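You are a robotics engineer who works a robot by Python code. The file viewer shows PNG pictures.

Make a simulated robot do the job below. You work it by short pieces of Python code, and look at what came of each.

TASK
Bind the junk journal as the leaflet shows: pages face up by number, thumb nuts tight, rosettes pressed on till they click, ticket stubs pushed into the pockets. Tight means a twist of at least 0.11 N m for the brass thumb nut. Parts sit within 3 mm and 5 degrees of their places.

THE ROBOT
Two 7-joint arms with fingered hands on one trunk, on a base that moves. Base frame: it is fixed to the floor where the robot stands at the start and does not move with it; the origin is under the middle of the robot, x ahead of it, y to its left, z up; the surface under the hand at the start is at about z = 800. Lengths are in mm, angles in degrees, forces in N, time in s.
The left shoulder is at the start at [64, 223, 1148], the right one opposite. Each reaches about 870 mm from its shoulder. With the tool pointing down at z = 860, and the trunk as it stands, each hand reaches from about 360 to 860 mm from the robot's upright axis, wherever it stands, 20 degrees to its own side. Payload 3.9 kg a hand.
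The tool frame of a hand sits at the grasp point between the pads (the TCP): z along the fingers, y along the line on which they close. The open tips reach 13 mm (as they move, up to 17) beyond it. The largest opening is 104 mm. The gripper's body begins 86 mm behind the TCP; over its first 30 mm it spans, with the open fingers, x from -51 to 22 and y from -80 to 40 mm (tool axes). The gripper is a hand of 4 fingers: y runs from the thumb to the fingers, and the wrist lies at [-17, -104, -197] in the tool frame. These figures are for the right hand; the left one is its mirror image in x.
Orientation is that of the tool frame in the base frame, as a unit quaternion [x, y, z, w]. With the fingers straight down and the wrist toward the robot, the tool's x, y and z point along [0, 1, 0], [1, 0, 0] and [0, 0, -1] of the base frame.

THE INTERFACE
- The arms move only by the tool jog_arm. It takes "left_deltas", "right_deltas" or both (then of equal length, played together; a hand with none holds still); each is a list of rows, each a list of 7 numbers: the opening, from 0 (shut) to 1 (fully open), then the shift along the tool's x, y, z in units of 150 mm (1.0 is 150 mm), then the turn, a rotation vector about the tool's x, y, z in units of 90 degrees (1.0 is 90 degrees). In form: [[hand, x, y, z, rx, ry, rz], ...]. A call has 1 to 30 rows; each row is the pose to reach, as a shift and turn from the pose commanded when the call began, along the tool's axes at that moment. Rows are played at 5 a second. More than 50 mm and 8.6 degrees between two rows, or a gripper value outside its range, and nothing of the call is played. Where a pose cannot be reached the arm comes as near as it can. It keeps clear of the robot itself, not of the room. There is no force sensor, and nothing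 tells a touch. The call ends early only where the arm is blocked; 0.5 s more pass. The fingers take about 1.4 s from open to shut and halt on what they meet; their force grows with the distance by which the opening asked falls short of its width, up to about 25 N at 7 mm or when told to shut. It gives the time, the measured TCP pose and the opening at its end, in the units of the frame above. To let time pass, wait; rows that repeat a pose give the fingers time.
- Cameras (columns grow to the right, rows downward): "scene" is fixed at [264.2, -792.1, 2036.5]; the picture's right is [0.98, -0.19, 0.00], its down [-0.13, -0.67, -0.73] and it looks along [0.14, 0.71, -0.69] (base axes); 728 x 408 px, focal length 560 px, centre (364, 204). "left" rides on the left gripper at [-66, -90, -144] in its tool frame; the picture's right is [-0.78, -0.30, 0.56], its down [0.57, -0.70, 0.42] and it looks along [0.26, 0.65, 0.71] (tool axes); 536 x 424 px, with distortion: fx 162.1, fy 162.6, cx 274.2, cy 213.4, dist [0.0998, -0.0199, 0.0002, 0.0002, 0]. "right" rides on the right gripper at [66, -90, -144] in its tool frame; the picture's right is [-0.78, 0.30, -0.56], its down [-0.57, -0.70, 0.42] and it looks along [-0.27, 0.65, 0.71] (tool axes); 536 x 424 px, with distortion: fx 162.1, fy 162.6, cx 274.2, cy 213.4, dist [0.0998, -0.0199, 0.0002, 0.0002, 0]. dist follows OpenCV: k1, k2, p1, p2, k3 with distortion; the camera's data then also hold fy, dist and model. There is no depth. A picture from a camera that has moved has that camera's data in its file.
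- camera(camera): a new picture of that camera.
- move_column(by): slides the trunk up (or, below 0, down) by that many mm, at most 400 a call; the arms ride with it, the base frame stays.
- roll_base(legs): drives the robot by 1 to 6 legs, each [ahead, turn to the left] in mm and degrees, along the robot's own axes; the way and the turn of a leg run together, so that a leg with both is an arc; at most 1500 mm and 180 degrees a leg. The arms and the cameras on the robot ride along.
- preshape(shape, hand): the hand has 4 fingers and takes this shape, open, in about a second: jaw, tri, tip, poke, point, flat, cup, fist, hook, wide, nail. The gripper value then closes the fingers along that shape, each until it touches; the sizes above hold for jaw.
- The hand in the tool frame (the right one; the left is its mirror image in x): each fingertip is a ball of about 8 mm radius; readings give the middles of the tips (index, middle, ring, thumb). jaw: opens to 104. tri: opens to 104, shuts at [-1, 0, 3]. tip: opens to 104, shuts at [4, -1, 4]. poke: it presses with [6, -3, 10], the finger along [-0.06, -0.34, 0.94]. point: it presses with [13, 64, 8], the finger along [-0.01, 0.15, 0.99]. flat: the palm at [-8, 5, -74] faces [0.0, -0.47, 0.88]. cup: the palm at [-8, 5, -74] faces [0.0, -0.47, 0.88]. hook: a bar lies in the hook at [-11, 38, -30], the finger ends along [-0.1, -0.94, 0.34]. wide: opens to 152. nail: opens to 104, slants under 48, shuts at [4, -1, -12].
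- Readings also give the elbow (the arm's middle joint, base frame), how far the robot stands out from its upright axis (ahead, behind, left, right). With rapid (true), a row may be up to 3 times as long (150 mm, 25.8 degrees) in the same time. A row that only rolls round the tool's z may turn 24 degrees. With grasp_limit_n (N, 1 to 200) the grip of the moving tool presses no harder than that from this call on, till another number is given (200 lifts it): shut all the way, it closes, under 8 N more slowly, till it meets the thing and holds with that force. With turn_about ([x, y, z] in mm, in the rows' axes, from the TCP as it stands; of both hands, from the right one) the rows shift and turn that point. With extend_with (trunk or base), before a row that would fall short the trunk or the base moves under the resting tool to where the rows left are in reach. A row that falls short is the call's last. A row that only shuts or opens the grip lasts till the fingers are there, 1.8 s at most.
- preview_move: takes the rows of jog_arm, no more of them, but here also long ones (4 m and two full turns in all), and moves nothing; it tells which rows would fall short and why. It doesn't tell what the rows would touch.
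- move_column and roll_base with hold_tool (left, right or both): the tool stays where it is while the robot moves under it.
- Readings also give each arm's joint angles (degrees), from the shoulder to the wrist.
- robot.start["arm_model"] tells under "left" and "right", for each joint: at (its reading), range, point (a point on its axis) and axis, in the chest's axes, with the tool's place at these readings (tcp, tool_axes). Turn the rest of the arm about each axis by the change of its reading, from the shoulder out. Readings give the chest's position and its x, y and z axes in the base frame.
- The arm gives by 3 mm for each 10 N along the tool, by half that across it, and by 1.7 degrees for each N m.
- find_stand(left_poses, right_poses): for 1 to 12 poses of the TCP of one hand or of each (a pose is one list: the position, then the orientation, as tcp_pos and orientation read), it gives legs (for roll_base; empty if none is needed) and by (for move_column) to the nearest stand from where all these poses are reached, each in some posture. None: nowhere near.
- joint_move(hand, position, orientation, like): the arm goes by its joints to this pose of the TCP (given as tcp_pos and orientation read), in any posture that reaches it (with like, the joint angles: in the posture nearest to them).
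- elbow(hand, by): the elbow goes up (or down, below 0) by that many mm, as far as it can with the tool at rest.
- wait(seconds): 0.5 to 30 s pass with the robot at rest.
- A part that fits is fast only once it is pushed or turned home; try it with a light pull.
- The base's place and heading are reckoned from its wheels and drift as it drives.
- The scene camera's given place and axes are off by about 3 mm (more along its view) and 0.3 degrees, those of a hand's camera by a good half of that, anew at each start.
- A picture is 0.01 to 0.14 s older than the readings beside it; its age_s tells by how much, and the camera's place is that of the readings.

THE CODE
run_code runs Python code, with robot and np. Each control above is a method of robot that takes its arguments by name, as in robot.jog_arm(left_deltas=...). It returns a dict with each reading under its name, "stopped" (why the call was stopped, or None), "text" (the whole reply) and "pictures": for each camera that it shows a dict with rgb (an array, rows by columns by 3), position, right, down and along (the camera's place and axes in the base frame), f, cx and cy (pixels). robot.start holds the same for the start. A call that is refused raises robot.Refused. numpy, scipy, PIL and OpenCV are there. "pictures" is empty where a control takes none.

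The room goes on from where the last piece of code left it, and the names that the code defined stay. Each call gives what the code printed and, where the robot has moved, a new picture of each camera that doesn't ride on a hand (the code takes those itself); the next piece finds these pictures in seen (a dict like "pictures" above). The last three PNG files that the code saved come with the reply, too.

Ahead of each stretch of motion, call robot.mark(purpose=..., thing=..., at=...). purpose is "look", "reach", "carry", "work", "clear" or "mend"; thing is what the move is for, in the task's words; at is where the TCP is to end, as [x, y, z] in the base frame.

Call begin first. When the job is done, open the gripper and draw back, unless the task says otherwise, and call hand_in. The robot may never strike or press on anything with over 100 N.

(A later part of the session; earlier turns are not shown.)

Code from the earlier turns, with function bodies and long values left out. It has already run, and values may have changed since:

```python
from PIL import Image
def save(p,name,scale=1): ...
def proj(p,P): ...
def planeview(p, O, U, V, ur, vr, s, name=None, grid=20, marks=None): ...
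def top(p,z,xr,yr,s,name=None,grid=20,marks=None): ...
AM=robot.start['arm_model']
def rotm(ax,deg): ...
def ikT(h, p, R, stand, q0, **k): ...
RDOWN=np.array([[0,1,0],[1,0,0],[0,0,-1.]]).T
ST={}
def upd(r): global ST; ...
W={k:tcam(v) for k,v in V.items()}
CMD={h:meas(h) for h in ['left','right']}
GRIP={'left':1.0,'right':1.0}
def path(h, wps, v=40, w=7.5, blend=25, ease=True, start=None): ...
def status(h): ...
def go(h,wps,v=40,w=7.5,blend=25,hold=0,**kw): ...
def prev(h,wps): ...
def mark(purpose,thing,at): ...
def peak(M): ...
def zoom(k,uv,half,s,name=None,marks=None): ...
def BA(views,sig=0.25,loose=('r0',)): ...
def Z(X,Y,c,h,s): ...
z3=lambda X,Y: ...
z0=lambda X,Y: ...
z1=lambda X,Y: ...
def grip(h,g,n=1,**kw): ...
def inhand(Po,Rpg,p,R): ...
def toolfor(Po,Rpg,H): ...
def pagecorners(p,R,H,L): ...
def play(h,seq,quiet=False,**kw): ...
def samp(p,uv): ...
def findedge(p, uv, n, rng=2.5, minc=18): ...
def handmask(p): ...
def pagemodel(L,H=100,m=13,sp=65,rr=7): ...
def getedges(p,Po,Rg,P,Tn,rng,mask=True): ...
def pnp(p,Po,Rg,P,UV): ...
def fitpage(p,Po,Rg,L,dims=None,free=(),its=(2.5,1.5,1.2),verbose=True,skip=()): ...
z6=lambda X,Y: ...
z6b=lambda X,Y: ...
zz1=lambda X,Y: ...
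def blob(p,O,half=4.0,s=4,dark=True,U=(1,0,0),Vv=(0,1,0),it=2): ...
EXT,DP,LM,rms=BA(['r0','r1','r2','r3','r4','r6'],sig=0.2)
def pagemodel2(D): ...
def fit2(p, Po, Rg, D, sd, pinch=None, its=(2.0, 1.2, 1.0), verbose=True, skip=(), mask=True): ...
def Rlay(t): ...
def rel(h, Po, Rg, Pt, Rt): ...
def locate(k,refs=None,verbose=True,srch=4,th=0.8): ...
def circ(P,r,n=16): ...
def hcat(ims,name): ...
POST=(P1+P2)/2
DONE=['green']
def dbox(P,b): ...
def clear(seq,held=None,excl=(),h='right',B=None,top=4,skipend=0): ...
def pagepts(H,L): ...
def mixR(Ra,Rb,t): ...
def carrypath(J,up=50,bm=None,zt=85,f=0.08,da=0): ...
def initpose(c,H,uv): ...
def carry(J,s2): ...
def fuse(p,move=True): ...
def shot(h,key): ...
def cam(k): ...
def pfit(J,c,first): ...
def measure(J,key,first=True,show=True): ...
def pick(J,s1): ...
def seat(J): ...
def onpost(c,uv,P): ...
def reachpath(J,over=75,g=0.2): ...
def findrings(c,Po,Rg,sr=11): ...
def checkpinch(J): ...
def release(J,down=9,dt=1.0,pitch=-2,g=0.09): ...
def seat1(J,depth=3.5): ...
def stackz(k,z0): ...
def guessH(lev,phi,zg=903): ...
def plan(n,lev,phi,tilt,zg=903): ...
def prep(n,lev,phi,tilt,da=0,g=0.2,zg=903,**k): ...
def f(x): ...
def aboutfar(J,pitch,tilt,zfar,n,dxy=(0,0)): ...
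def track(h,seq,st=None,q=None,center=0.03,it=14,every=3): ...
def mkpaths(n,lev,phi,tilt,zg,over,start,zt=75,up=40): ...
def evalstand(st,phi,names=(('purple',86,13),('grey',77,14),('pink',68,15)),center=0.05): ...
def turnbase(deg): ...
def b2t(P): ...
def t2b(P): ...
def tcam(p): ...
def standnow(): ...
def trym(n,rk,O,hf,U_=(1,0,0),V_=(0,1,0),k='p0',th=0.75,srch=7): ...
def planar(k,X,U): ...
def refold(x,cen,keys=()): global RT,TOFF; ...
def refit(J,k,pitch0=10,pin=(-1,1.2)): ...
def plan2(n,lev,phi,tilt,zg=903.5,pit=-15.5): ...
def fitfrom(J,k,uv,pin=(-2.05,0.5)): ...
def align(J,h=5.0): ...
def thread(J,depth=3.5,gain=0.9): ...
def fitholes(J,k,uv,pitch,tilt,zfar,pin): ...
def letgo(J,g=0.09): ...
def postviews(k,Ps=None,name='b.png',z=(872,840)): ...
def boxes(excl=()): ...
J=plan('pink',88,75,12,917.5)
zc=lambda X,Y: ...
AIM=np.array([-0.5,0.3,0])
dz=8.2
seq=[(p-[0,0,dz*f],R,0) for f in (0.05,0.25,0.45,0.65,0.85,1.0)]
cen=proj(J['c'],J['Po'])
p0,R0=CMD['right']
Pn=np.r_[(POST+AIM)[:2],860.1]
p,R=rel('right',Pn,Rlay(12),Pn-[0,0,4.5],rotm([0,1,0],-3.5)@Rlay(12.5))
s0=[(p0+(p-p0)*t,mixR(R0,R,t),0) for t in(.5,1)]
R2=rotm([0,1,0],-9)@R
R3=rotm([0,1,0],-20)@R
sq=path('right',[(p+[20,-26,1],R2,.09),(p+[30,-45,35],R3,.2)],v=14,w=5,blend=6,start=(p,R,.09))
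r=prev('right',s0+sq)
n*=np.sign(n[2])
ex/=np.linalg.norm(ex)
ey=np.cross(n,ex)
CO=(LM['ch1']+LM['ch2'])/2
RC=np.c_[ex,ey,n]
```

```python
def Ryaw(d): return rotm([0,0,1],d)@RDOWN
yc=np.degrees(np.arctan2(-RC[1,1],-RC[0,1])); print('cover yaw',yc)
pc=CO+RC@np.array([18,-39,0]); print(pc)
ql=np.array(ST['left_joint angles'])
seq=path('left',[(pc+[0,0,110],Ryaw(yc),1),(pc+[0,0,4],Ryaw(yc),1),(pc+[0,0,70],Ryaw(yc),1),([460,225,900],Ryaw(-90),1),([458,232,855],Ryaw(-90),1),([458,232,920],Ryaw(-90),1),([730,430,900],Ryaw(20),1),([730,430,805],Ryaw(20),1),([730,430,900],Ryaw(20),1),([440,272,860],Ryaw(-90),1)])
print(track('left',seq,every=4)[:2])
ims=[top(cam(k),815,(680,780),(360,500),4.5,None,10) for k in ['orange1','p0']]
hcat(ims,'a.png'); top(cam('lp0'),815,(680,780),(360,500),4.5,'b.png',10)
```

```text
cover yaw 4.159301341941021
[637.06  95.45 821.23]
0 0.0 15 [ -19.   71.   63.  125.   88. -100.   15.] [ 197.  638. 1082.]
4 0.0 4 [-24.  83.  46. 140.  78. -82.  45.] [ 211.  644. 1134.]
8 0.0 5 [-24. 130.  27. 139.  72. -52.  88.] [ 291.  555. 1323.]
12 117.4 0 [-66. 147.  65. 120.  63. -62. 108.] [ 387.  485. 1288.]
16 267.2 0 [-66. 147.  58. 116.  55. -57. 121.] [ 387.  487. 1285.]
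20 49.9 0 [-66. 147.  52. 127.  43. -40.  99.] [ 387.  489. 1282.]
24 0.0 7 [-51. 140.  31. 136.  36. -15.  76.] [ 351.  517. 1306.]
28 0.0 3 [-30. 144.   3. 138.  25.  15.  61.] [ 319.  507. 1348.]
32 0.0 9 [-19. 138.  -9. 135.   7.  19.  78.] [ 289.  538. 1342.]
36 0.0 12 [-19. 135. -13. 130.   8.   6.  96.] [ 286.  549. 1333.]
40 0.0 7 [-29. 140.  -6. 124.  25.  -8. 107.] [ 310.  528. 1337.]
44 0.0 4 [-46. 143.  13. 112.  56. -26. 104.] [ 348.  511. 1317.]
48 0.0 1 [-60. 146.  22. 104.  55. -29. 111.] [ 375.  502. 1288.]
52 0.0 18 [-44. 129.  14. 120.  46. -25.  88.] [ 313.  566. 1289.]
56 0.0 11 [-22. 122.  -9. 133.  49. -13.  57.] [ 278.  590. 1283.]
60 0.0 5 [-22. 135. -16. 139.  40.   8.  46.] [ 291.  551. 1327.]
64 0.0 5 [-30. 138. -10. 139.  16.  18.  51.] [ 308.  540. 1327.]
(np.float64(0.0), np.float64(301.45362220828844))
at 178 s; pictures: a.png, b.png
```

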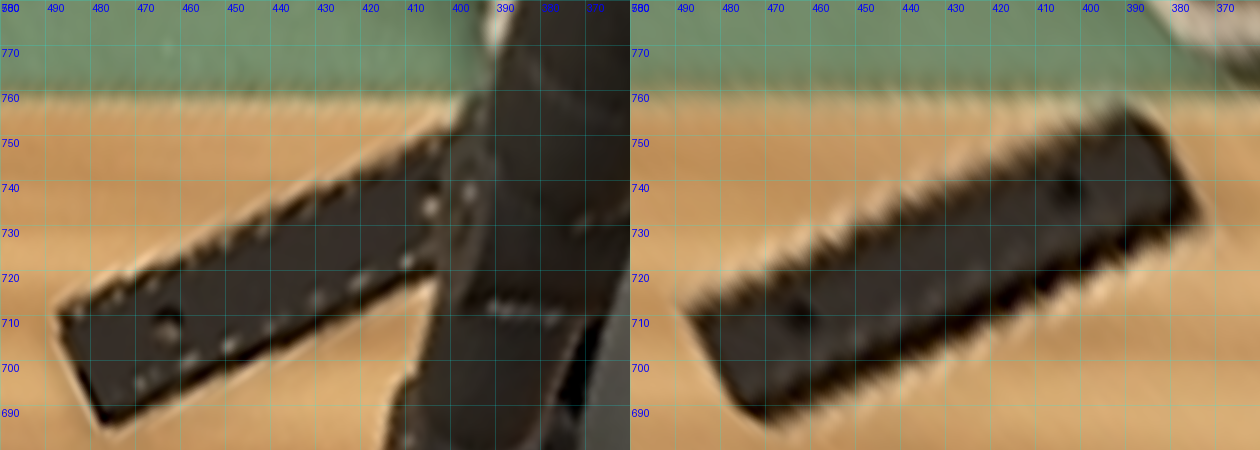

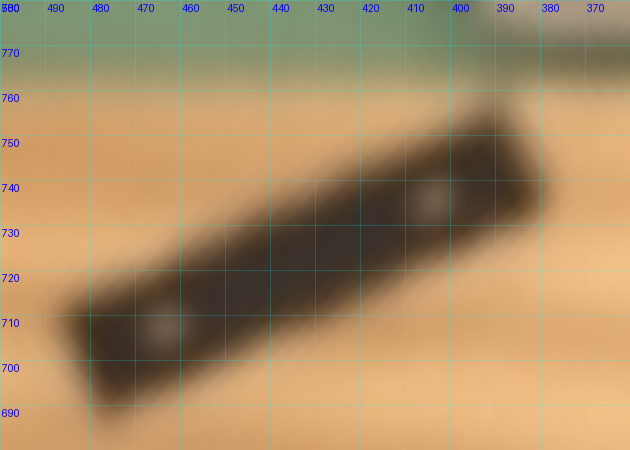

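```python
rng=np.random.default_rng(0)
def allik(h,p,R,st=None,n=40):
    st=st or standnow(); lo,hi=AM[h]['rg'].T; out=[]
    for i in range(n):
        q,e,mg,pts=ikT(h,np.asarray(p,float),R,st,lo+(hi-lo)*(0.1+0.8*rng.random(7)),it=70,center=0.1)
        if e<0.5 and mg>2 and all(np.abs(q-o[1]).max()>35 for o in out): out.append((mg,q,pts[3]))
    return sorted(out,key=lambda o:-o[0])
for nme,p,R in [('pre',pc+[0,0,110],Ryaw(yc)),('place',[458,232,855],Ryaw(-90)),('strip',[722,433,805],Ryaw(25))]:
    print(nme)
    for mg,q,el in allik('left',p,R)[:6]: print('  ',round(mg),q.round(),el.round())
```

```text
pre
   31 [  79.   53.  -70.  102. -126.   84.  -97.] [ 473.  441. 1168.]
   24 [ 92.  56. -96. 120.  54. -77. 109.] [ 469.  439. 1217.]
   13 [  51.   39.  -53.  115.   28. -102.   83.] [ 443.  427. 1024.]
   10 [  29.   -5.  -24.  105.  -20. -105.   41.] [325. 270. 905.]
   6 [  27.   -8.   -5.  113.  158.  105. -161.] [319. 267. 903.]
place
   21 [  3.  73. -18. 123. -86.  60. 132.] [ 274.  614. 1053.]
   17 [ 59.  97. -88. 127. -61.  32. 119.] [ 323.  606. 1201.]
   7 [-45. 140.  10. 134.  15.  15.  58.] [ 339.  527. 1311.]
   5 [-53. 131.  36. 139. 125. -18. -43.] [ 330.  553. 1288.]
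strip
   42 [  80.   82. -105.   91. -121.   46.  -96.] [ 392.  559. 1205.]
   40 [ 18.  68. -35. 104.  29. -69.  79.] [ 323.  585. 1038.]
   37 [ 54.  85. -85. 107.  37. -55. 100.] [ 363.  586. 1155.]
   34 [ 11.  26.  -1.  99.   1. -81.  44.] [293. 454. 896.]
   28 [  27.   74.  -34.   92. -136.   64. -115.] [ 342.  590. 1082.]
   4 [ 90. -19. 119.  90. -62. -42. -30.] [ 411.  154. 1109.]
at 178 s; pictures: none, as the robot has not moved
```

```python
pc=CO+RC@np.array([24,-39,0]); print(pc)
p,R=CMD['right']
s1=path('right',[([575,115,945],mixR(R,Ryaw(yc),.55),0.6),([pc[0],pc[1],925],Ryaw(yc),1.0)])
s2=path('right',[(pc+[0,0,4],Ryaw(yc),1),(pc+[0,0,70],Ryaw(yc),1),([465,215,900],Ryaw(-90),1),([464.5,232.7,855],Ryaw(-90),1)],start=s1[-1])
print(track('right',s1+s2,every=3)[:2]); r=prev('right',(s1+s2)[::-2][::-1]); clear(s1)
```

```text
[636.62 101.41 821.76]
0 0.0 26 [  96.   22.  -95.   61.  -63.   89. -119.] [ 393. -130. 1192.]
3 0.0 37 [ 101.   30.  -94.   73.  -75.   78. -120.] [ 381. -156. 1230.]
6 0.0 51 [ 103.   36.  -94.   83.  -90.   64. -119.] [ 369. -179. 1247.]
9 0.0 51 [ 103.   38.  -96.   89. -107.   52. -113.] [ 363. -192. 1248.]
12 0.0 47 [  97.   34. -100.   86. -114.   48. -108.] [ 376. -180. 1213.]
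15 0.0 49 [ 104.   30.  -98.   91. -113.   65.  -87.] [ 379. -153. 1242.]
18 0.0 34 [ 107.   20.  -97.   88. -106.   81.  -65.] [ 387.  -99. 1246.]
21 0.0 23 [111.  10. -98.  80. -94.  92. -45.] [ 386.  -46. 1245.]
24 0.0 16 [ 113.    2. -100.   72.  -79.   99.  -27.] [ 379.   -1. 1240.]
27 0.0 14 [ 111.   -9. -104.   60.  -72.   98.  -19.] [ 370.   41. 1205.]
(np.float64(13.842444766922387), np.float64(7.890852965789123e-13))
every row is in reach
right fingertips at the last pose, as now bent (base frame): [[354.0, 382.0, 851.0], [336.0, 375.0, 851.0], [318.0, 367.0, 855.0], [332.0, 413.0, 852.0]]
[(('hand', 'stack'), (54.2, 0)), (('hand', 'tickets'), (54.6, 8)), (('hand', 'cover'), (63.2, 0)), (('hand', 'board'), (75.0, 0))]
at 178 s; pictures: scene
```

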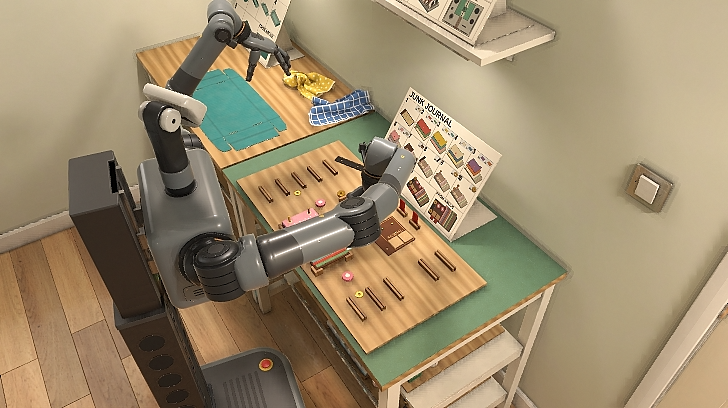

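```python
mark('reach','front cover',pc)
s1=path('right',[([575,115,935],mixR(R,Ryaw(yc),.6),0.6),([pc[0],pc[1]-1,895],Ryaw(yc),1.0)])
play('right',s1)
r=upd(robot.preshape(shape='wide',hand='right')); print(ST['right_finger_gap'],ST['right_fingertips'])
go('right',[([pc[0],pc[1]-1,875],Ryaw(yc),0.78)],v=10); print(ST['right_fingertips'])
shot('right','cv0'); save(W['cv0'],'a.png',2)
```

```text
right tcp [636.86 100.38 895.8 ] meas-cmd [ 0.24 -0.03  0.8 ] rot [-0.09 -0.07  0.05] gap 93.6 q [ 104.   36. -102.   88. -107.   48. -110.] chest z 1144.6 t 180.6
150.1 [[15.4, 81.9, -13.5], [-11.3, 82.2, -11.5], [-38.1, 79.4, -13.5], [-0.4, -84.2, -14.2]]
right tcp [636.43 100.66 875.7 ] meas-cmd [-0.18  0.26  0.7 ] rot [-0.13  0.19 -0.36] gap 127.1 q [ 103.   34. -103.   87. -109.   47. -108.] chest z 1144.6 t 182.8
[[12.9, 68.6, -4.1], [-10.8, 68.5, -0.9], [-36.2, 68.5, -4.5], [-0.2, -73.2, -5.3]]
at 183 s; pictures: scene, a.png
```

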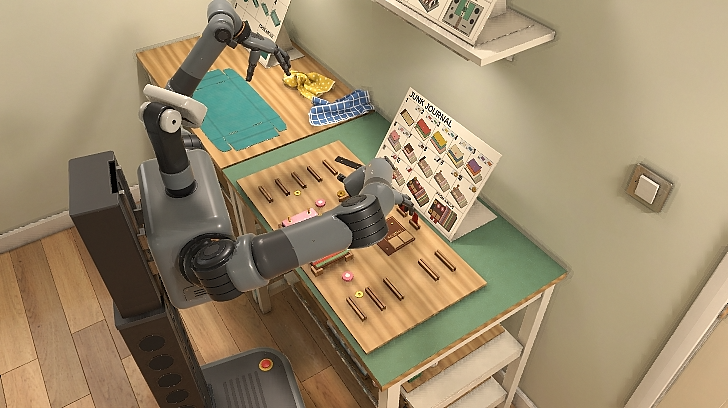

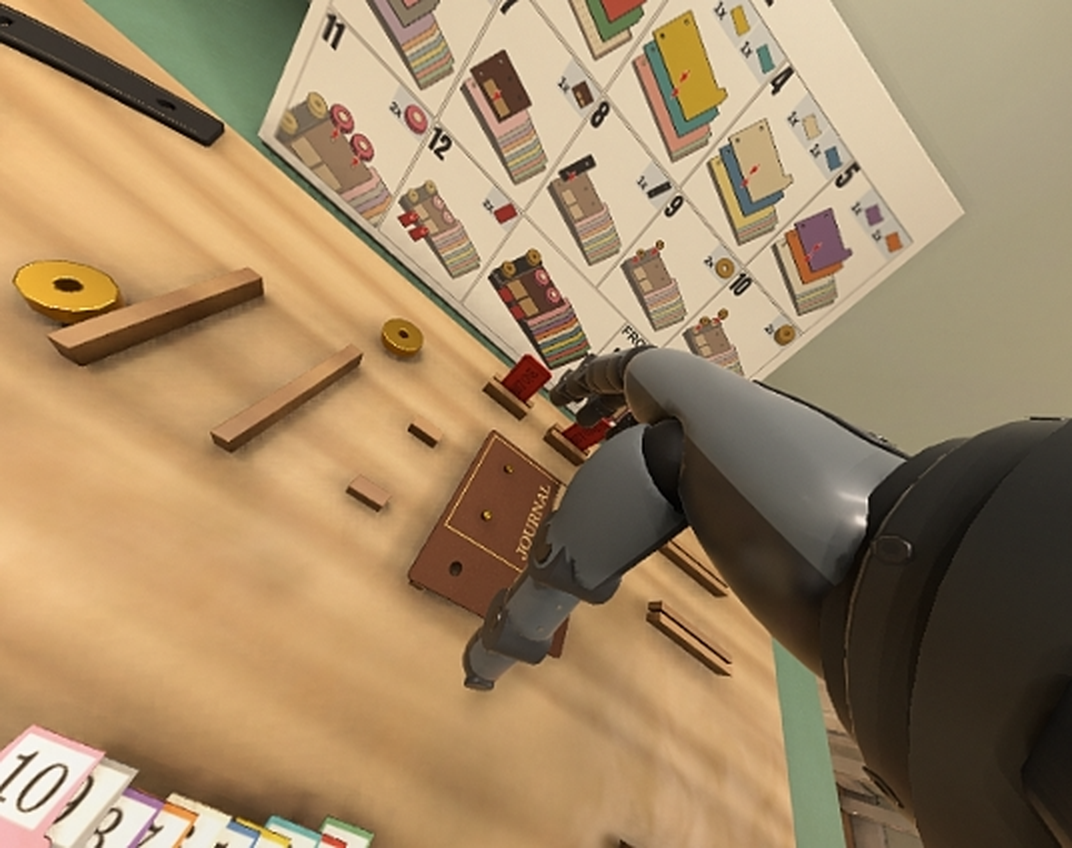

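```python
import inspect
print(status('right')); print(status('left'))
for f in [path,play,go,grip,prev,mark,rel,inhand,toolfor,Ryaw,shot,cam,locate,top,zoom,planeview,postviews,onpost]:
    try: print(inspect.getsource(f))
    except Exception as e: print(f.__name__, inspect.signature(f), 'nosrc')
print(CMD,GRIP)
```

```text
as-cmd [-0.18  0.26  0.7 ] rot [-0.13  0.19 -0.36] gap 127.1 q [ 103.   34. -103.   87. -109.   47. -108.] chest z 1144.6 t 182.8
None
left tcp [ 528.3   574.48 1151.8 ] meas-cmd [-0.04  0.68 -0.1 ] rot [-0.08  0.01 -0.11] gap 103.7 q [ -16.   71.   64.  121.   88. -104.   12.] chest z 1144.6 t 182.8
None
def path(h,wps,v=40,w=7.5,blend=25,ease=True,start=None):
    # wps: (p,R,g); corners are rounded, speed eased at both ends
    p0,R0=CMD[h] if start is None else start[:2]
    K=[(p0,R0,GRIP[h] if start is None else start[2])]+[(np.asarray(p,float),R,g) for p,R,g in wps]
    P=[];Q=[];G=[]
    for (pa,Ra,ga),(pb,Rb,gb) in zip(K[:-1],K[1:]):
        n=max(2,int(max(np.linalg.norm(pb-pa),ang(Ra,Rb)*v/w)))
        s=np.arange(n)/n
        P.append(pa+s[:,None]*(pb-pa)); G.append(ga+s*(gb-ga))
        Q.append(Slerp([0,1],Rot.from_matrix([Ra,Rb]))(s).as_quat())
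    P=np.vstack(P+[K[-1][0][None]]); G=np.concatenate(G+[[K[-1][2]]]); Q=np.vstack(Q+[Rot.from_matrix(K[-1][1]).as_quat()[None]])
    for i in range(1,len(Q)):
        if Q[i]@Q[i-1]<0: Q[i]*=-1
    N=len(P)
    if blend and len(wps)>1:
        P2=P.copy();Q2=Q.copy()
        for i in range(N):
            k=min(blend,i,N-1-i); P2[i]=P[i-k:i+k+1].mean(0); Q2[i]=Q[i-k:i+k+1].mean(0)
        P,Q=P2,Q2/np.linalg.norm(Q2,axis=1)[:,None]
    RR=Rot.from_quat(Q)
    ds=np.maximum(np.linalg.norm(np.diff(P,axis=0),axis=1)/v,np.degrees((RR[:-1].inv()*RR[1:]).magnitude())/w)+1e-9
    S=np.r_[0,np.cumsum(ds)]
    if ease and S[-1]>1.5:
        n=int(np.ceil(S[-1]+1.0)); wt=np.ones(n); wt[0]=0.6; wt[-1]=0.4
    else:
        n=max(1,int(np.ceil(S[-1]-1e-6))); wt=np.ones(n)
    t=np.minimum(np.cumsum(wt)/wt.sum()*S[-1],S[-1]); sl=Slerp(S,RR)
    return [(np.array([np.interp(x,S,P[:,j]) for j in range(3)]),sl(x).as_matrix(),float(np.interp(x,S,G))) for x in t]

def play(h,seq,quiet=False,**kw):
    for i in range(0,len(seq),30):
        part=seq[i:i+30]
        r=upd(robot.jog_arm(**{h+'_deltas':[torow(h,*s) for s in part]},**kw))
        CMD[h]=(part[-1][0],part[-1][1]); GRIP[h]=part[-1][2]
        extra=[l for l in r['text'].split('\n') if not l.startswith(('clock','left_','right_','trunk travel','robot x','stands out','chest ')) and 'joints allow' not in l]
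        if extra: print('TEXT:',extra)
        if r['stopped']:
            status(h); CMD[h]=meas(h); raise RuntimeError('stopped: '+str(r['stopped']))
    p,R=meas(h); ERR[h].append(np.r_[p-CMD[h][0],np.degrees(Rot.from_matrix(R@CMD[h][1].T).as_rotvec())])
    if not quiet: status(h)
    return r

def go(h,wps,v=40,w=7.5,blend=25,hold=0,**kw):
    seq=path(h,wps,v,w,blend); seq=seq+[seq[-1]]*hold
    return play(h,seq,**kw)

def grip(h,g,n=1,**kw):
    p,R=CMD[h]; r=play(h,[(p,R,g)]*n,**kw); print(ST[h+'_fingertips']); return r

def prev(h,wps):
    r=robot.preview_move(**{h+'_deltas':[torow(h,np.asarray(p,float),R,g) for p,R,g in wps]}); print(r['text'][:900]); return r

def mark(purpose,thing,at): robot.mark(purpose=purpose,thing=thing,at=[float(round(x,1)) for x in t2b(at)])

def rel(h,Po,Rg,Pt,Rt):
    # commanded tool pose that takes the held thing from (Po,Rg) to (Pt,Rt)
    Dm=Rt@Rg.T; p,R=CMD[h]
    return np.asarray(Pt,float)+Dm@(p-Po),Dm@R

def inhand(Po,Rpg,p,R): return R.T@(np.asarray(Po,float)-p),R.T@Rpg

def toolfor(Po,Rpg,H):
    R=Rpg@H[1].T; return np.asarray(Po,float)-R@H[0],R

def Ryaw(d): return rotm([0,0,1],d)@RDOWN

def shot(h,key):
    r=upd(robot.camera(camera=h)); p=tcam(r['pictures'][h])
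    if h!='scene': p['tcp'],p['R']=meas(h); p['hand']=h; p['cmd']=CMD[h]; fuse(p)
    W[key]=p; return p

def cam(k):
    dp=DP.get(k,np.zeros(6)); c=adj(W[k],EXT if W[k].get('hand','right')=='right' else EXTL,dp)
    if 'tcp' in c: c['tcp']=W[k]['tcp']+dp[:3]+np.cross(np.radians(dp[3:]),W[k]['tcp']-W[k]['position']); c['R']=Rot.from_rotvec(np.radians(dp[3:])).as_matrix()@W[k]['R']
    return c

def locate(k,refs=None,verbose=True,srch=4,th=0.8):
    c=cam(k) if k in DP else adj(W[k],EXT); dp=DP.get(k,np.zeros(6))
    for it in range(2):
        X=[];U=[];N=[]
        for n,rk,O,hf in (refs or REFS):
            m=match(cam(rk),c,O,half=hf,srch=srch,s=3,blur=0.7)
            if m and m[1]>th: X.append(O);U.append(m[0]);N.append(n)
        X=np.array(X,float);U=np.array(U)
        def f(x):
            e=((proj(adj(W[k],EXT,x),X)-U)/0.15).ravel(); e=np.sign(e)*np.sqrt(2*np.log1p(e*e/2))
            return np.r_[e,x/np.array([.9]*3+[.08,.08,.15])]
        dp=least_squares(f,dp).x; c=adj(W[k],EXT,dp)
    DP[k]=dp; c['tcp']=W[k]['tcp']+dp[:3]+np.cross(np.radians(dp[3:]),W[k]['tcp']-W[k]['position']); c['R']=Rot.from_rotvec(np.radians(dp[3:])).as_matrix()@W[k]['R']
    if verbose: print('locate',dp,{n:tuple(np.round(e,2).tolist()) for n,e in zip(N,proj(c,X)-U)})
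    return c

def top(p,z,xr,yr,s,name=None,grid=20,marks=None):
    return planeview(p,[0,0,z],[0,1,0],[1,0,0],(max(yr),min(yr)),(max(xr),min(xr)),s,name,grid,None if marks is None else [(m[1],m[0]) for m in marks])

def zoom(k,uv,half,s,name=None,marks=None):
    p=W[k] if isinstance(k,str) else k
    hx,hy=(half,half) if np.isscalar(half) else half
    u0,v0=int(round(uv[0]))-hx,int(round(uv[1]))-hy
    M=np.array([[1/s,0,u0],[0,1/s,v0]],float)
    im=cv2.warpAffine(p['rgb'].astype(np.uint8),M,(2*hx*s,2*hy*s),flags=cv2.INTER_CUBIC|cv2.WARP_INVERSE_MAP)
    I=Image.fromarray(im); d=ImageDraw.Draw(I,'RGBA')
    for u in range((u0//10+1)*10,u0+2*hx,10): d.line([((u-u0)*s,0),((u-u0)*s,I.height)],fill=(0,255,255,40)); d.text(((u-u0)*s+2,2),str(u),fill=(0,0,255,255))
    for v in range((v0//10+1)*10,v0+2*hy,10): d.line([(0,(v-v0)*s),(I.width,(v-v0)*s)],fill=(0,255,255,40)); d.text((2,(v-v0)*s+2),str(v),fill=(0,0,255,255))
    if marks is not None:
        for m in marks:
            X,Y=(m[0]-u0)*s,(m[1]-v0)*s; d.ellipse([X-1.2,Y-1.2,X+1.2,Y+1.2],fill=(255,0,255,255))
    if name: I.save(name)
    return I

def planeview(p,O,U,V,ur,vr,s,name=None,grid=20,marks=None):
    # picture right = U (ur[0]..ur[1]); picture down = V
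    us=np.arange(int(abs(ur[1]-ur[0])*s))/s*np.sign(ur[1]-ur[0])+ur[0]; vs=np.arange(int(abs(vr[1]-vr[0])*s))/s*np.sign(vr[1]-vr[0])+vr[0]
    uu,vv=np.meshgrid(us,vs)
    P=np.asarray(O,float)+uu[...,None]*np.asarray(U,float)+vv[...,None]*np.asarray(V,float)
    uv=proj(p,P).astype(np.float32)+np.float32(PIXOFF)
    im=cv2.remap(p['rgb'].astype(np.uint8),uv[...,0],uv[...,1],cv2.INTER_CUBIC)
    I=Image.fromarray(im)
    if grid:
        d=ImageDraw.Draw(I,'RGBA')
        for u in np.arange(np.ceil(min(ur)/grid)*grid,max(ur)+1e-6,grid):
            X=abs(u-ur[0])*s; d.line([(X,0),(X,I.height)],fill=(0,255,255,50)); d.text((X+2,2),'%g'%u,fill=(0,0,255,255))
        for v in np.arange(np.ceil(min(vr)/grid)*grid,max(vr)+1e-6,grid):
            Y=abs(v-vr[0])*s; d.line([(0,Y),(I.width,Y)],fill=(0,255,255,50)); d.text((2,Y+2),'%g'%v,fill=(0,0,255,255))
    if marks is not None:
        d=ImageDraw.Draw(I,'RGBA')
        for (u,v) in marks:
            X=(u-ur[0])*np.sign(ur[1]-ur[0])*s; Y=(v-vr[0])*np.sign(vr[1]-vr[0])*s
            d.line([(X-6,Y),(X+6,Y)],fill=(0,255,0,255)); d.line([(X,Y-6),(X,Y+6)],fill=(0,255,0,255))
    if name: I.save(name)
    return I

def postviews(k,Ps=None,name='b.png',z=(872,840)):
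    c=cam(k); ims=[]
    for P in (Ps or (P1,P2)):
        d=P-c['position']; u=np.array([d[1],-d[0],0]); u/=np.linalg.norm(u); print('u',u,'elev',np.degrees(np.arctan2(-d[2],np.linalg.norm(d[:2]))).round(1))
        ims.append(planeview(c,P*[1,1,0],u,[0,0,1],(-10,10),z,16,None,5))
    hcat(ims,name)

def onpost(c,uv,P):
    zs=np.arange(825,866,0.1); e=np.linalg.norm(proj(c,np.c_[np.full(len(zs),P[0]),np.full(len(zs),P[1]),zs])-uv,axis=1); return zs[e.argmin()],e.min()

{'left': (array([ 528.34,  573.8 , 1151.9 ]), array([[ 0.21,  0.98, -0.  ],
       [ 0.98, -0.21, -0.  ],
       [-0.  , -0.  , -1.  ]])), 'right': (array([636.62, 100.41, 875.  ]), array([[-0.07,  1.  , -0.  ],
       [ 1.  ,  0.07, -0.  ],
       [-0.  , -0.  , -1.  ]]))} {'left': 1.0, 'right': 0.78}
at 183 s; pictures: none, as the robot has not moved
```

```python
p=shot('right','cv0b'); Image.fromarray(p['rgb'].astype(np.uint8)).resize((1072,848),Image.LANCZOS).save('a.png')
s=shot('scene','s_cv'); Image.fromarray(s['rgb'].astype(np.uint8)).crop((330,60,640,330)).resize((1240,1080),Image.LANCZOS).save('b.png')
top(cam('cv0b'),819,(570,740),(-10,190),5,'c.png')
print(CO,RC,yc,pc)
print(robot.start.keys())
```

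```text
[599.5   74.74 818.98] [[-0.07 -1.   -0.01]
 [ 0.99 -0.07 -0.09]
 [ 0.09 -0.02  1.  ]] 4.159301341941021 [636.62 101.41 821.76]
dict_keys(['stopped', 'text', 'clock', 'left_tcp_pos', 'left_orientation', 'left_finger_gap', 'left_shape', 'left_fingertips', 'left_joint angles', 'left_elbow', 'right_tcp_pos', 'right_orientation', 'right_finger_gap', 'right_shape', 'right_fingertips', 'right_joint angles', 'right_elbow', 'trunk travel left (down, up)', 'robot x, y, heading', 'stands out', 'chest position', 'chest axes', 'pictures', 'arm_model'])
at 183 s; pictures: a.png, b.png, c.png
```

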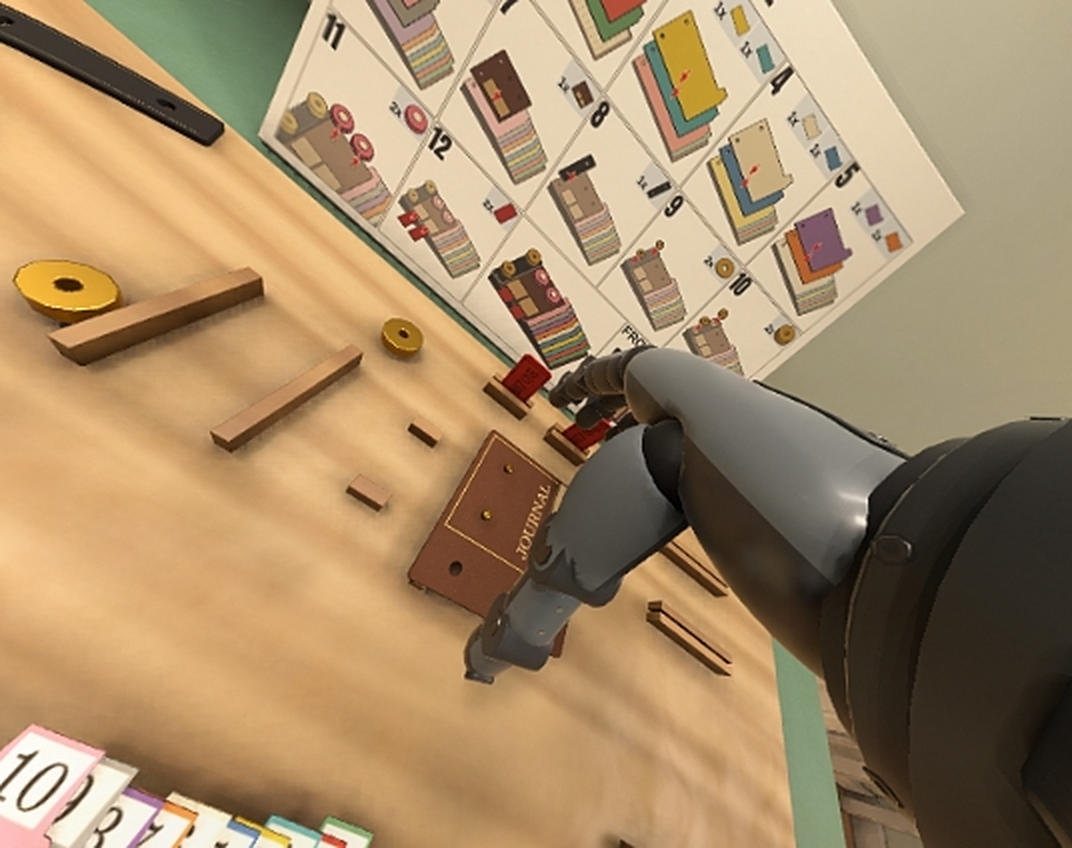

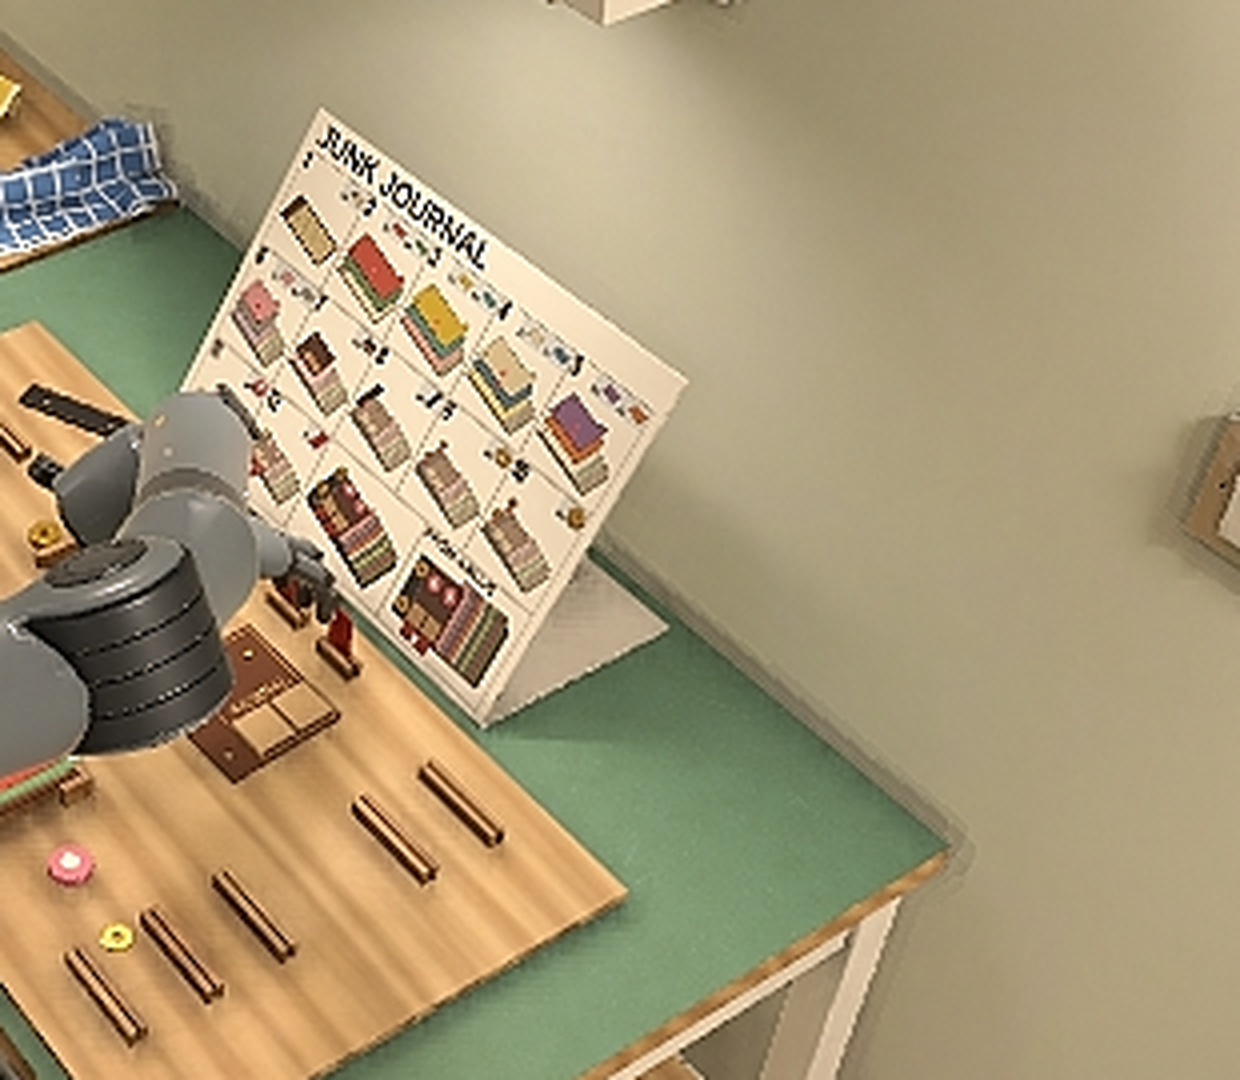

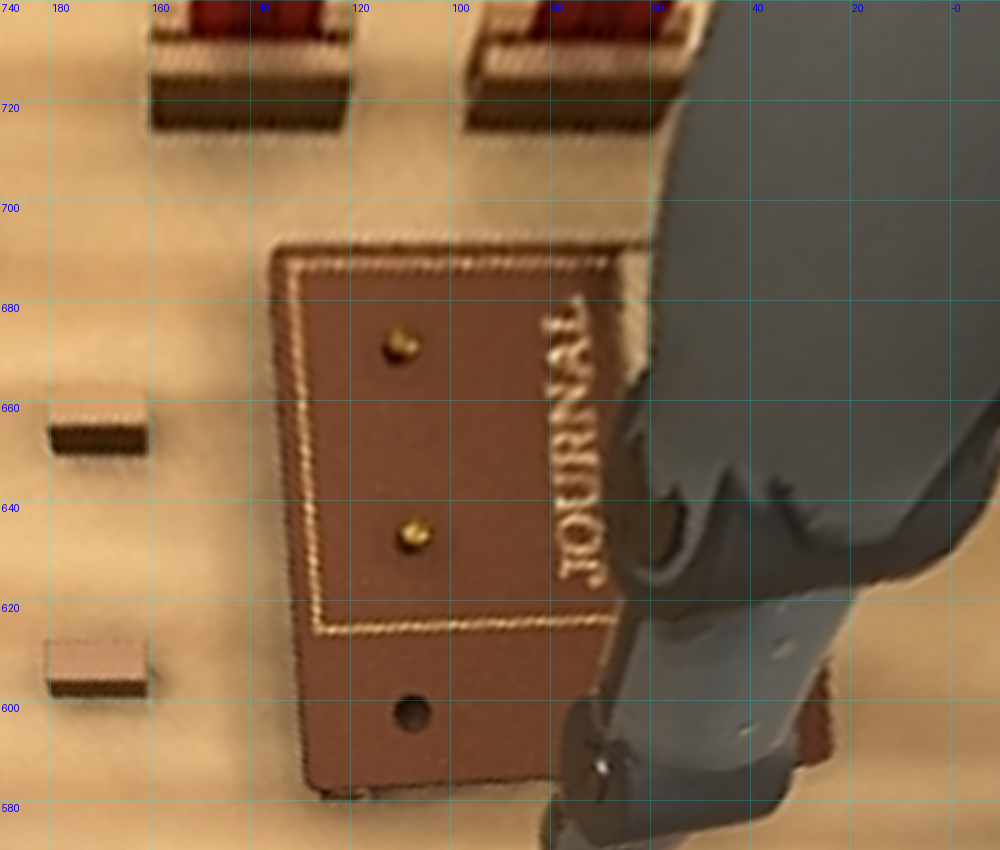

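```python
Rg=Ryaw(yc)
mark('reach','front cover',[637.6,103.5,824])
go('right',[([637.8,103.2,842],Rg,0.69)],v=20,hold=1)
print(ST['right_fingertips'])
p=shot('right','cv1'); Image.fromarray(p['rgb'].astype(np.uint8)).resize((1072,848),Image.LANCZOS).save('a.png')
top(cam('cv1'),820,(560,740),(40,190),5,'c.png')
```

```text
right tcp [637.86 103.53 842.4 ] meas-cmd [0.06 0.33 0.4 ] rot [-0.13  0.19 -0.2 ] gap 103.9 q [ 100.   31. -104.   85. -113.   45. -105.] chest z 1144.6 t 184.2
[[12.1, 58.0, 3.2], [-11.2, 59.4, 4.2], [-36.0, 61.0, -0.1], [-0.4, -61.2, 1.5]]
at 184 s; pictures: scene, a.png, c.png
```

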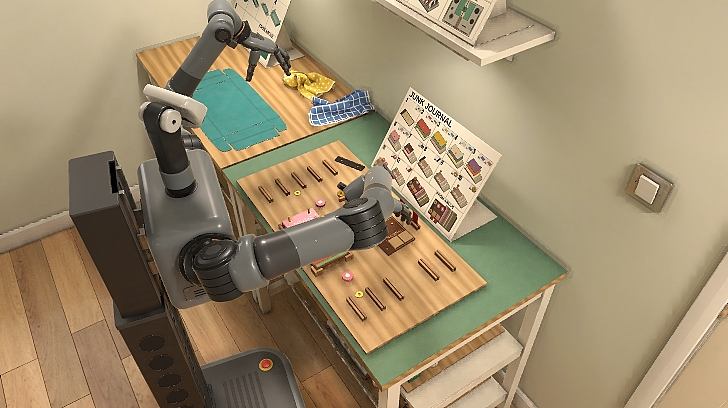

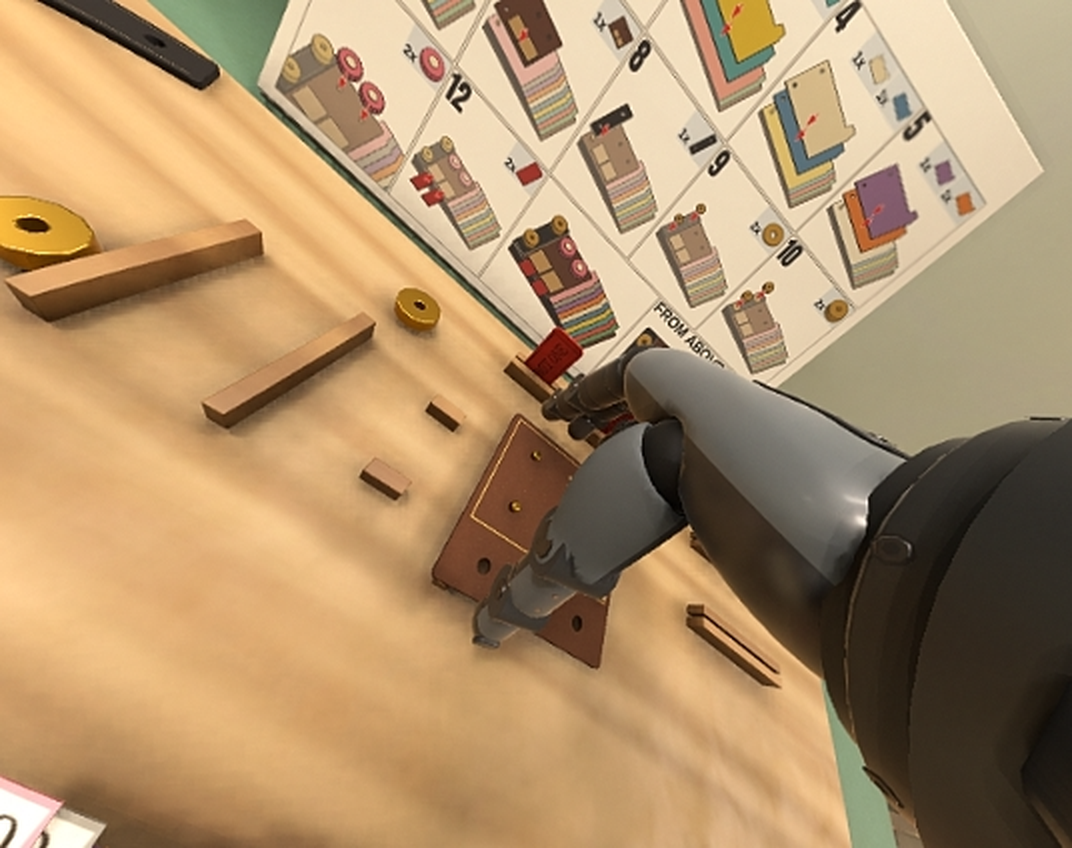

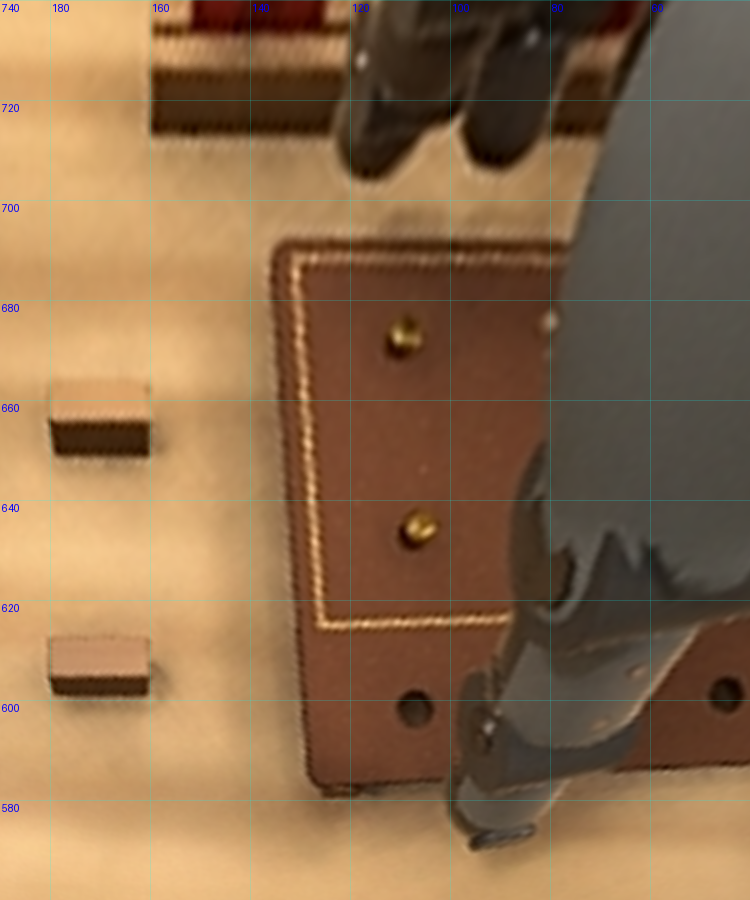

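```python
Rg2=Rg@rotm([1,0,0],-1.3)
go('right',[([637.8,103.2,836],Rg2,0.735),([637.8,103.2,823.8],Rg2,0.735)],v=8,blend=3,hold=1)
print(ST['right_fingertips'])
p=shot('right','cv2'); zoom('cv2',(265,265),(70,80),6,'a.png')
top(cam('cv2'),820,(560,740),(40,190),5,'c.png')
```

```text
right tcp [638.9  103.42 823.7 ] meas-cmd [ 1.1   0.22 -0.1 ] rot [ 0.07  0.28 -0.2 ] gap 110.3 q [  98.   30. -105.   85. -117.   44. -101.] chest z 1144.6 t 185.7
[[12.5, 61.1, 2.6], [-11.1, 63.7, 1.6], [-34.5, 64.0, -0.5], [-0.5, -63.8, -0.4]]
at 186 s; pictures: scene, a.png, c.png
```

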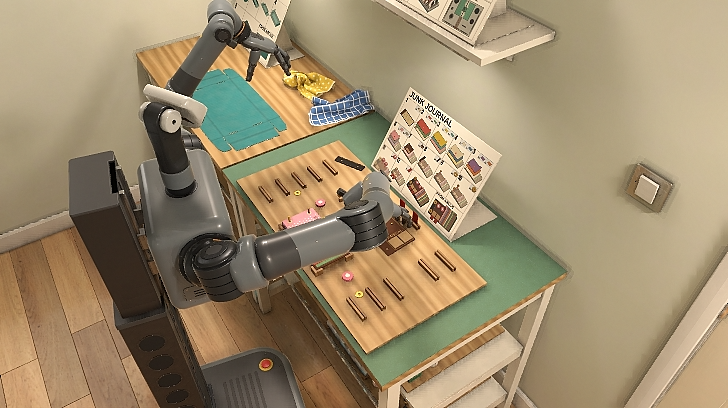

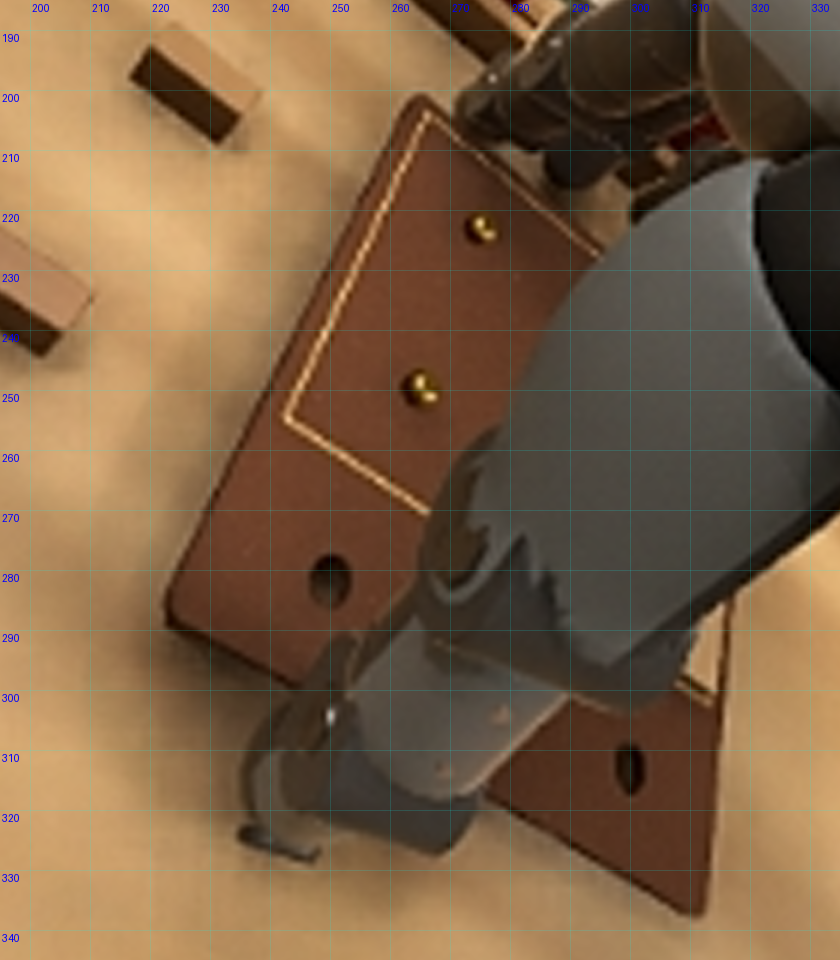

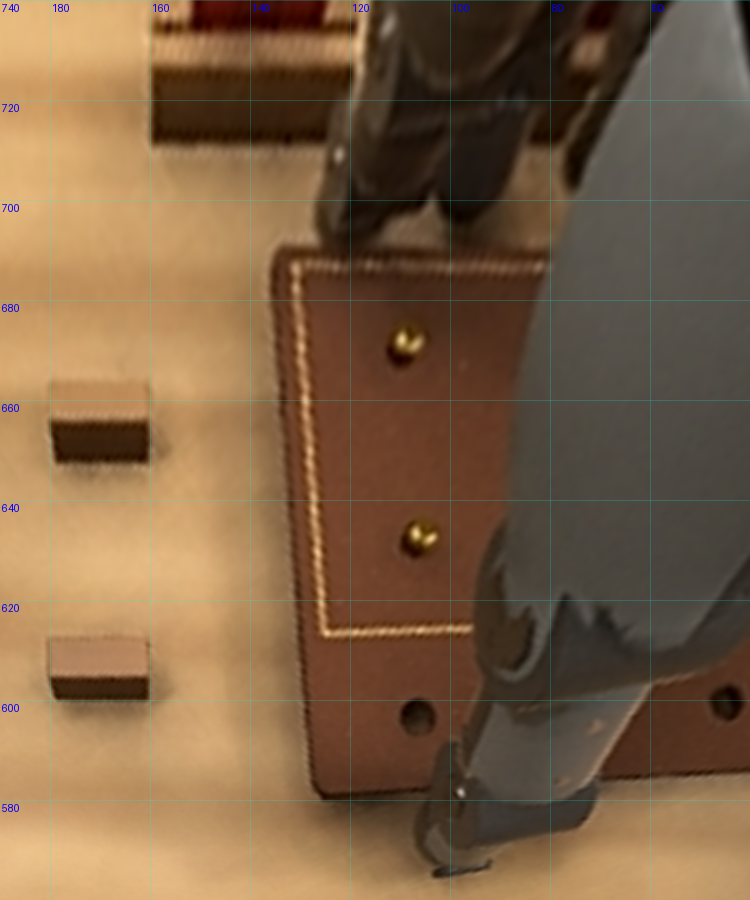

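```python
grip('right',0.655,n=2,grasp_limit_n=12)
p=shot('right','cv3'); zoom('cv3',(265,265),(70,80),6,'a.png')
```

```text
right tcp [639.4  104.62 825.2 ] meas-cmd [1.6  1.42 1.4 ] rot [ 0.21  0.1  -0.36] gap 101.8 q [  99.   30. -105.   85. -117.   44. -102.] chest z 1144.7 t 187.0
[[12.3, 53.5, 4.0], [-10.5, 56.5, 4.0], [-33.7, 51.9, -0.4], [-1.5, -61.9, -0.7]]
at 187 s; pictures: scene, a.png
```

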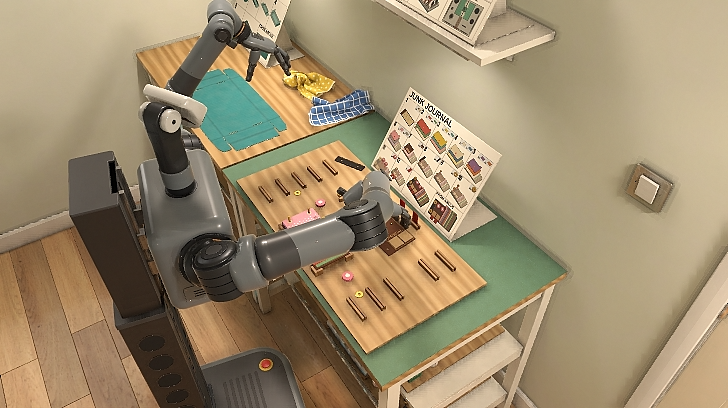

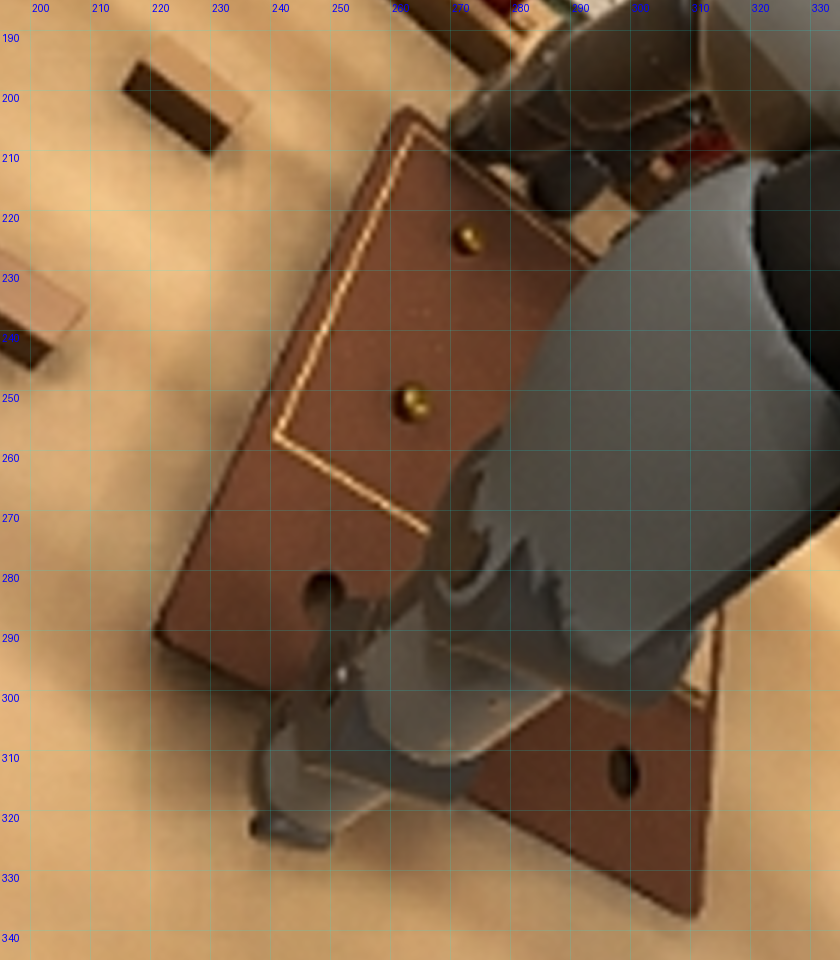

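```python
mark('carry','front cover',[464.5,232.7,858])
go('right',[([637.0,103.2,852],Rg2,0.655)],v=8)
print(ST['right_fingertips'])
p=shot('right','cv4'); zoom('cv4',(265,265),(70,80),6,'a.png')
```

```text
right tcp [635.75 102.9  851.3 ] meas-cmd [-1.25 -0.3  -0.7 ] rot [ 0.07  0.28 -0.2 ] gap 93.0 q [ 101.   32. -104.   87. -114.   46. -103.] chest z 1144.6 t 188.3
[[12.0, 56.9, 2.4], [-10.5, 56.5, 4.0], [-35.4, 57.1, 0.6], [0.1, -57.6, 0.5]]
at 188 s; pictures: scene, a.png
```

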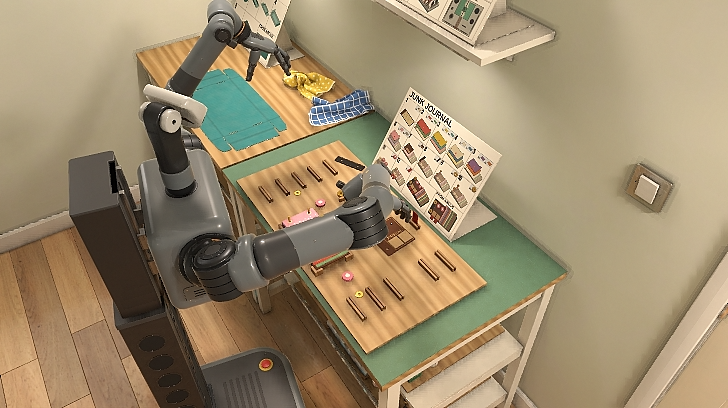

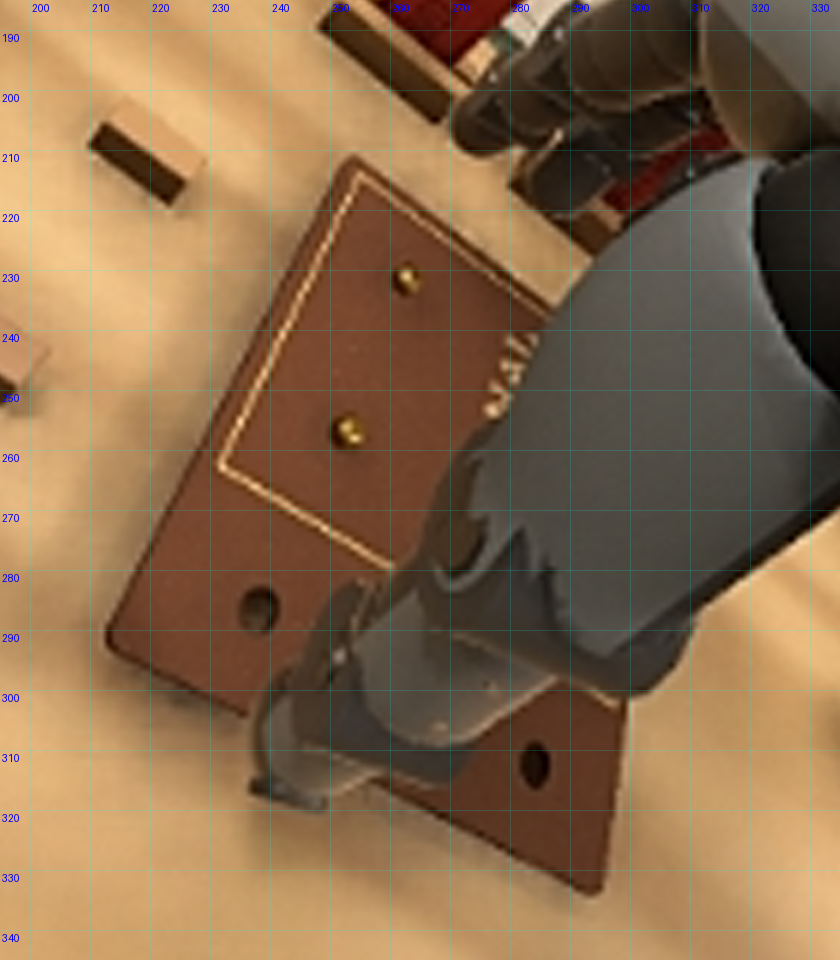

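```python
hcat([zoom(k,(250,300),(35,35),7) for k in ('cv2','cv3','cv4')],'a.png')
hcat([zoom(k,(285,205),(35,35),7) for k in ('cv2','cv3','cv4')],'b.png')
Image.fromarray(W['cv4']['rgb'].astype(np.uint8)).resize((1072,848),Image.LANCZOS).save('c.png')
```

```text
at 188 s; pictures: a.png, b.png, c.png
```

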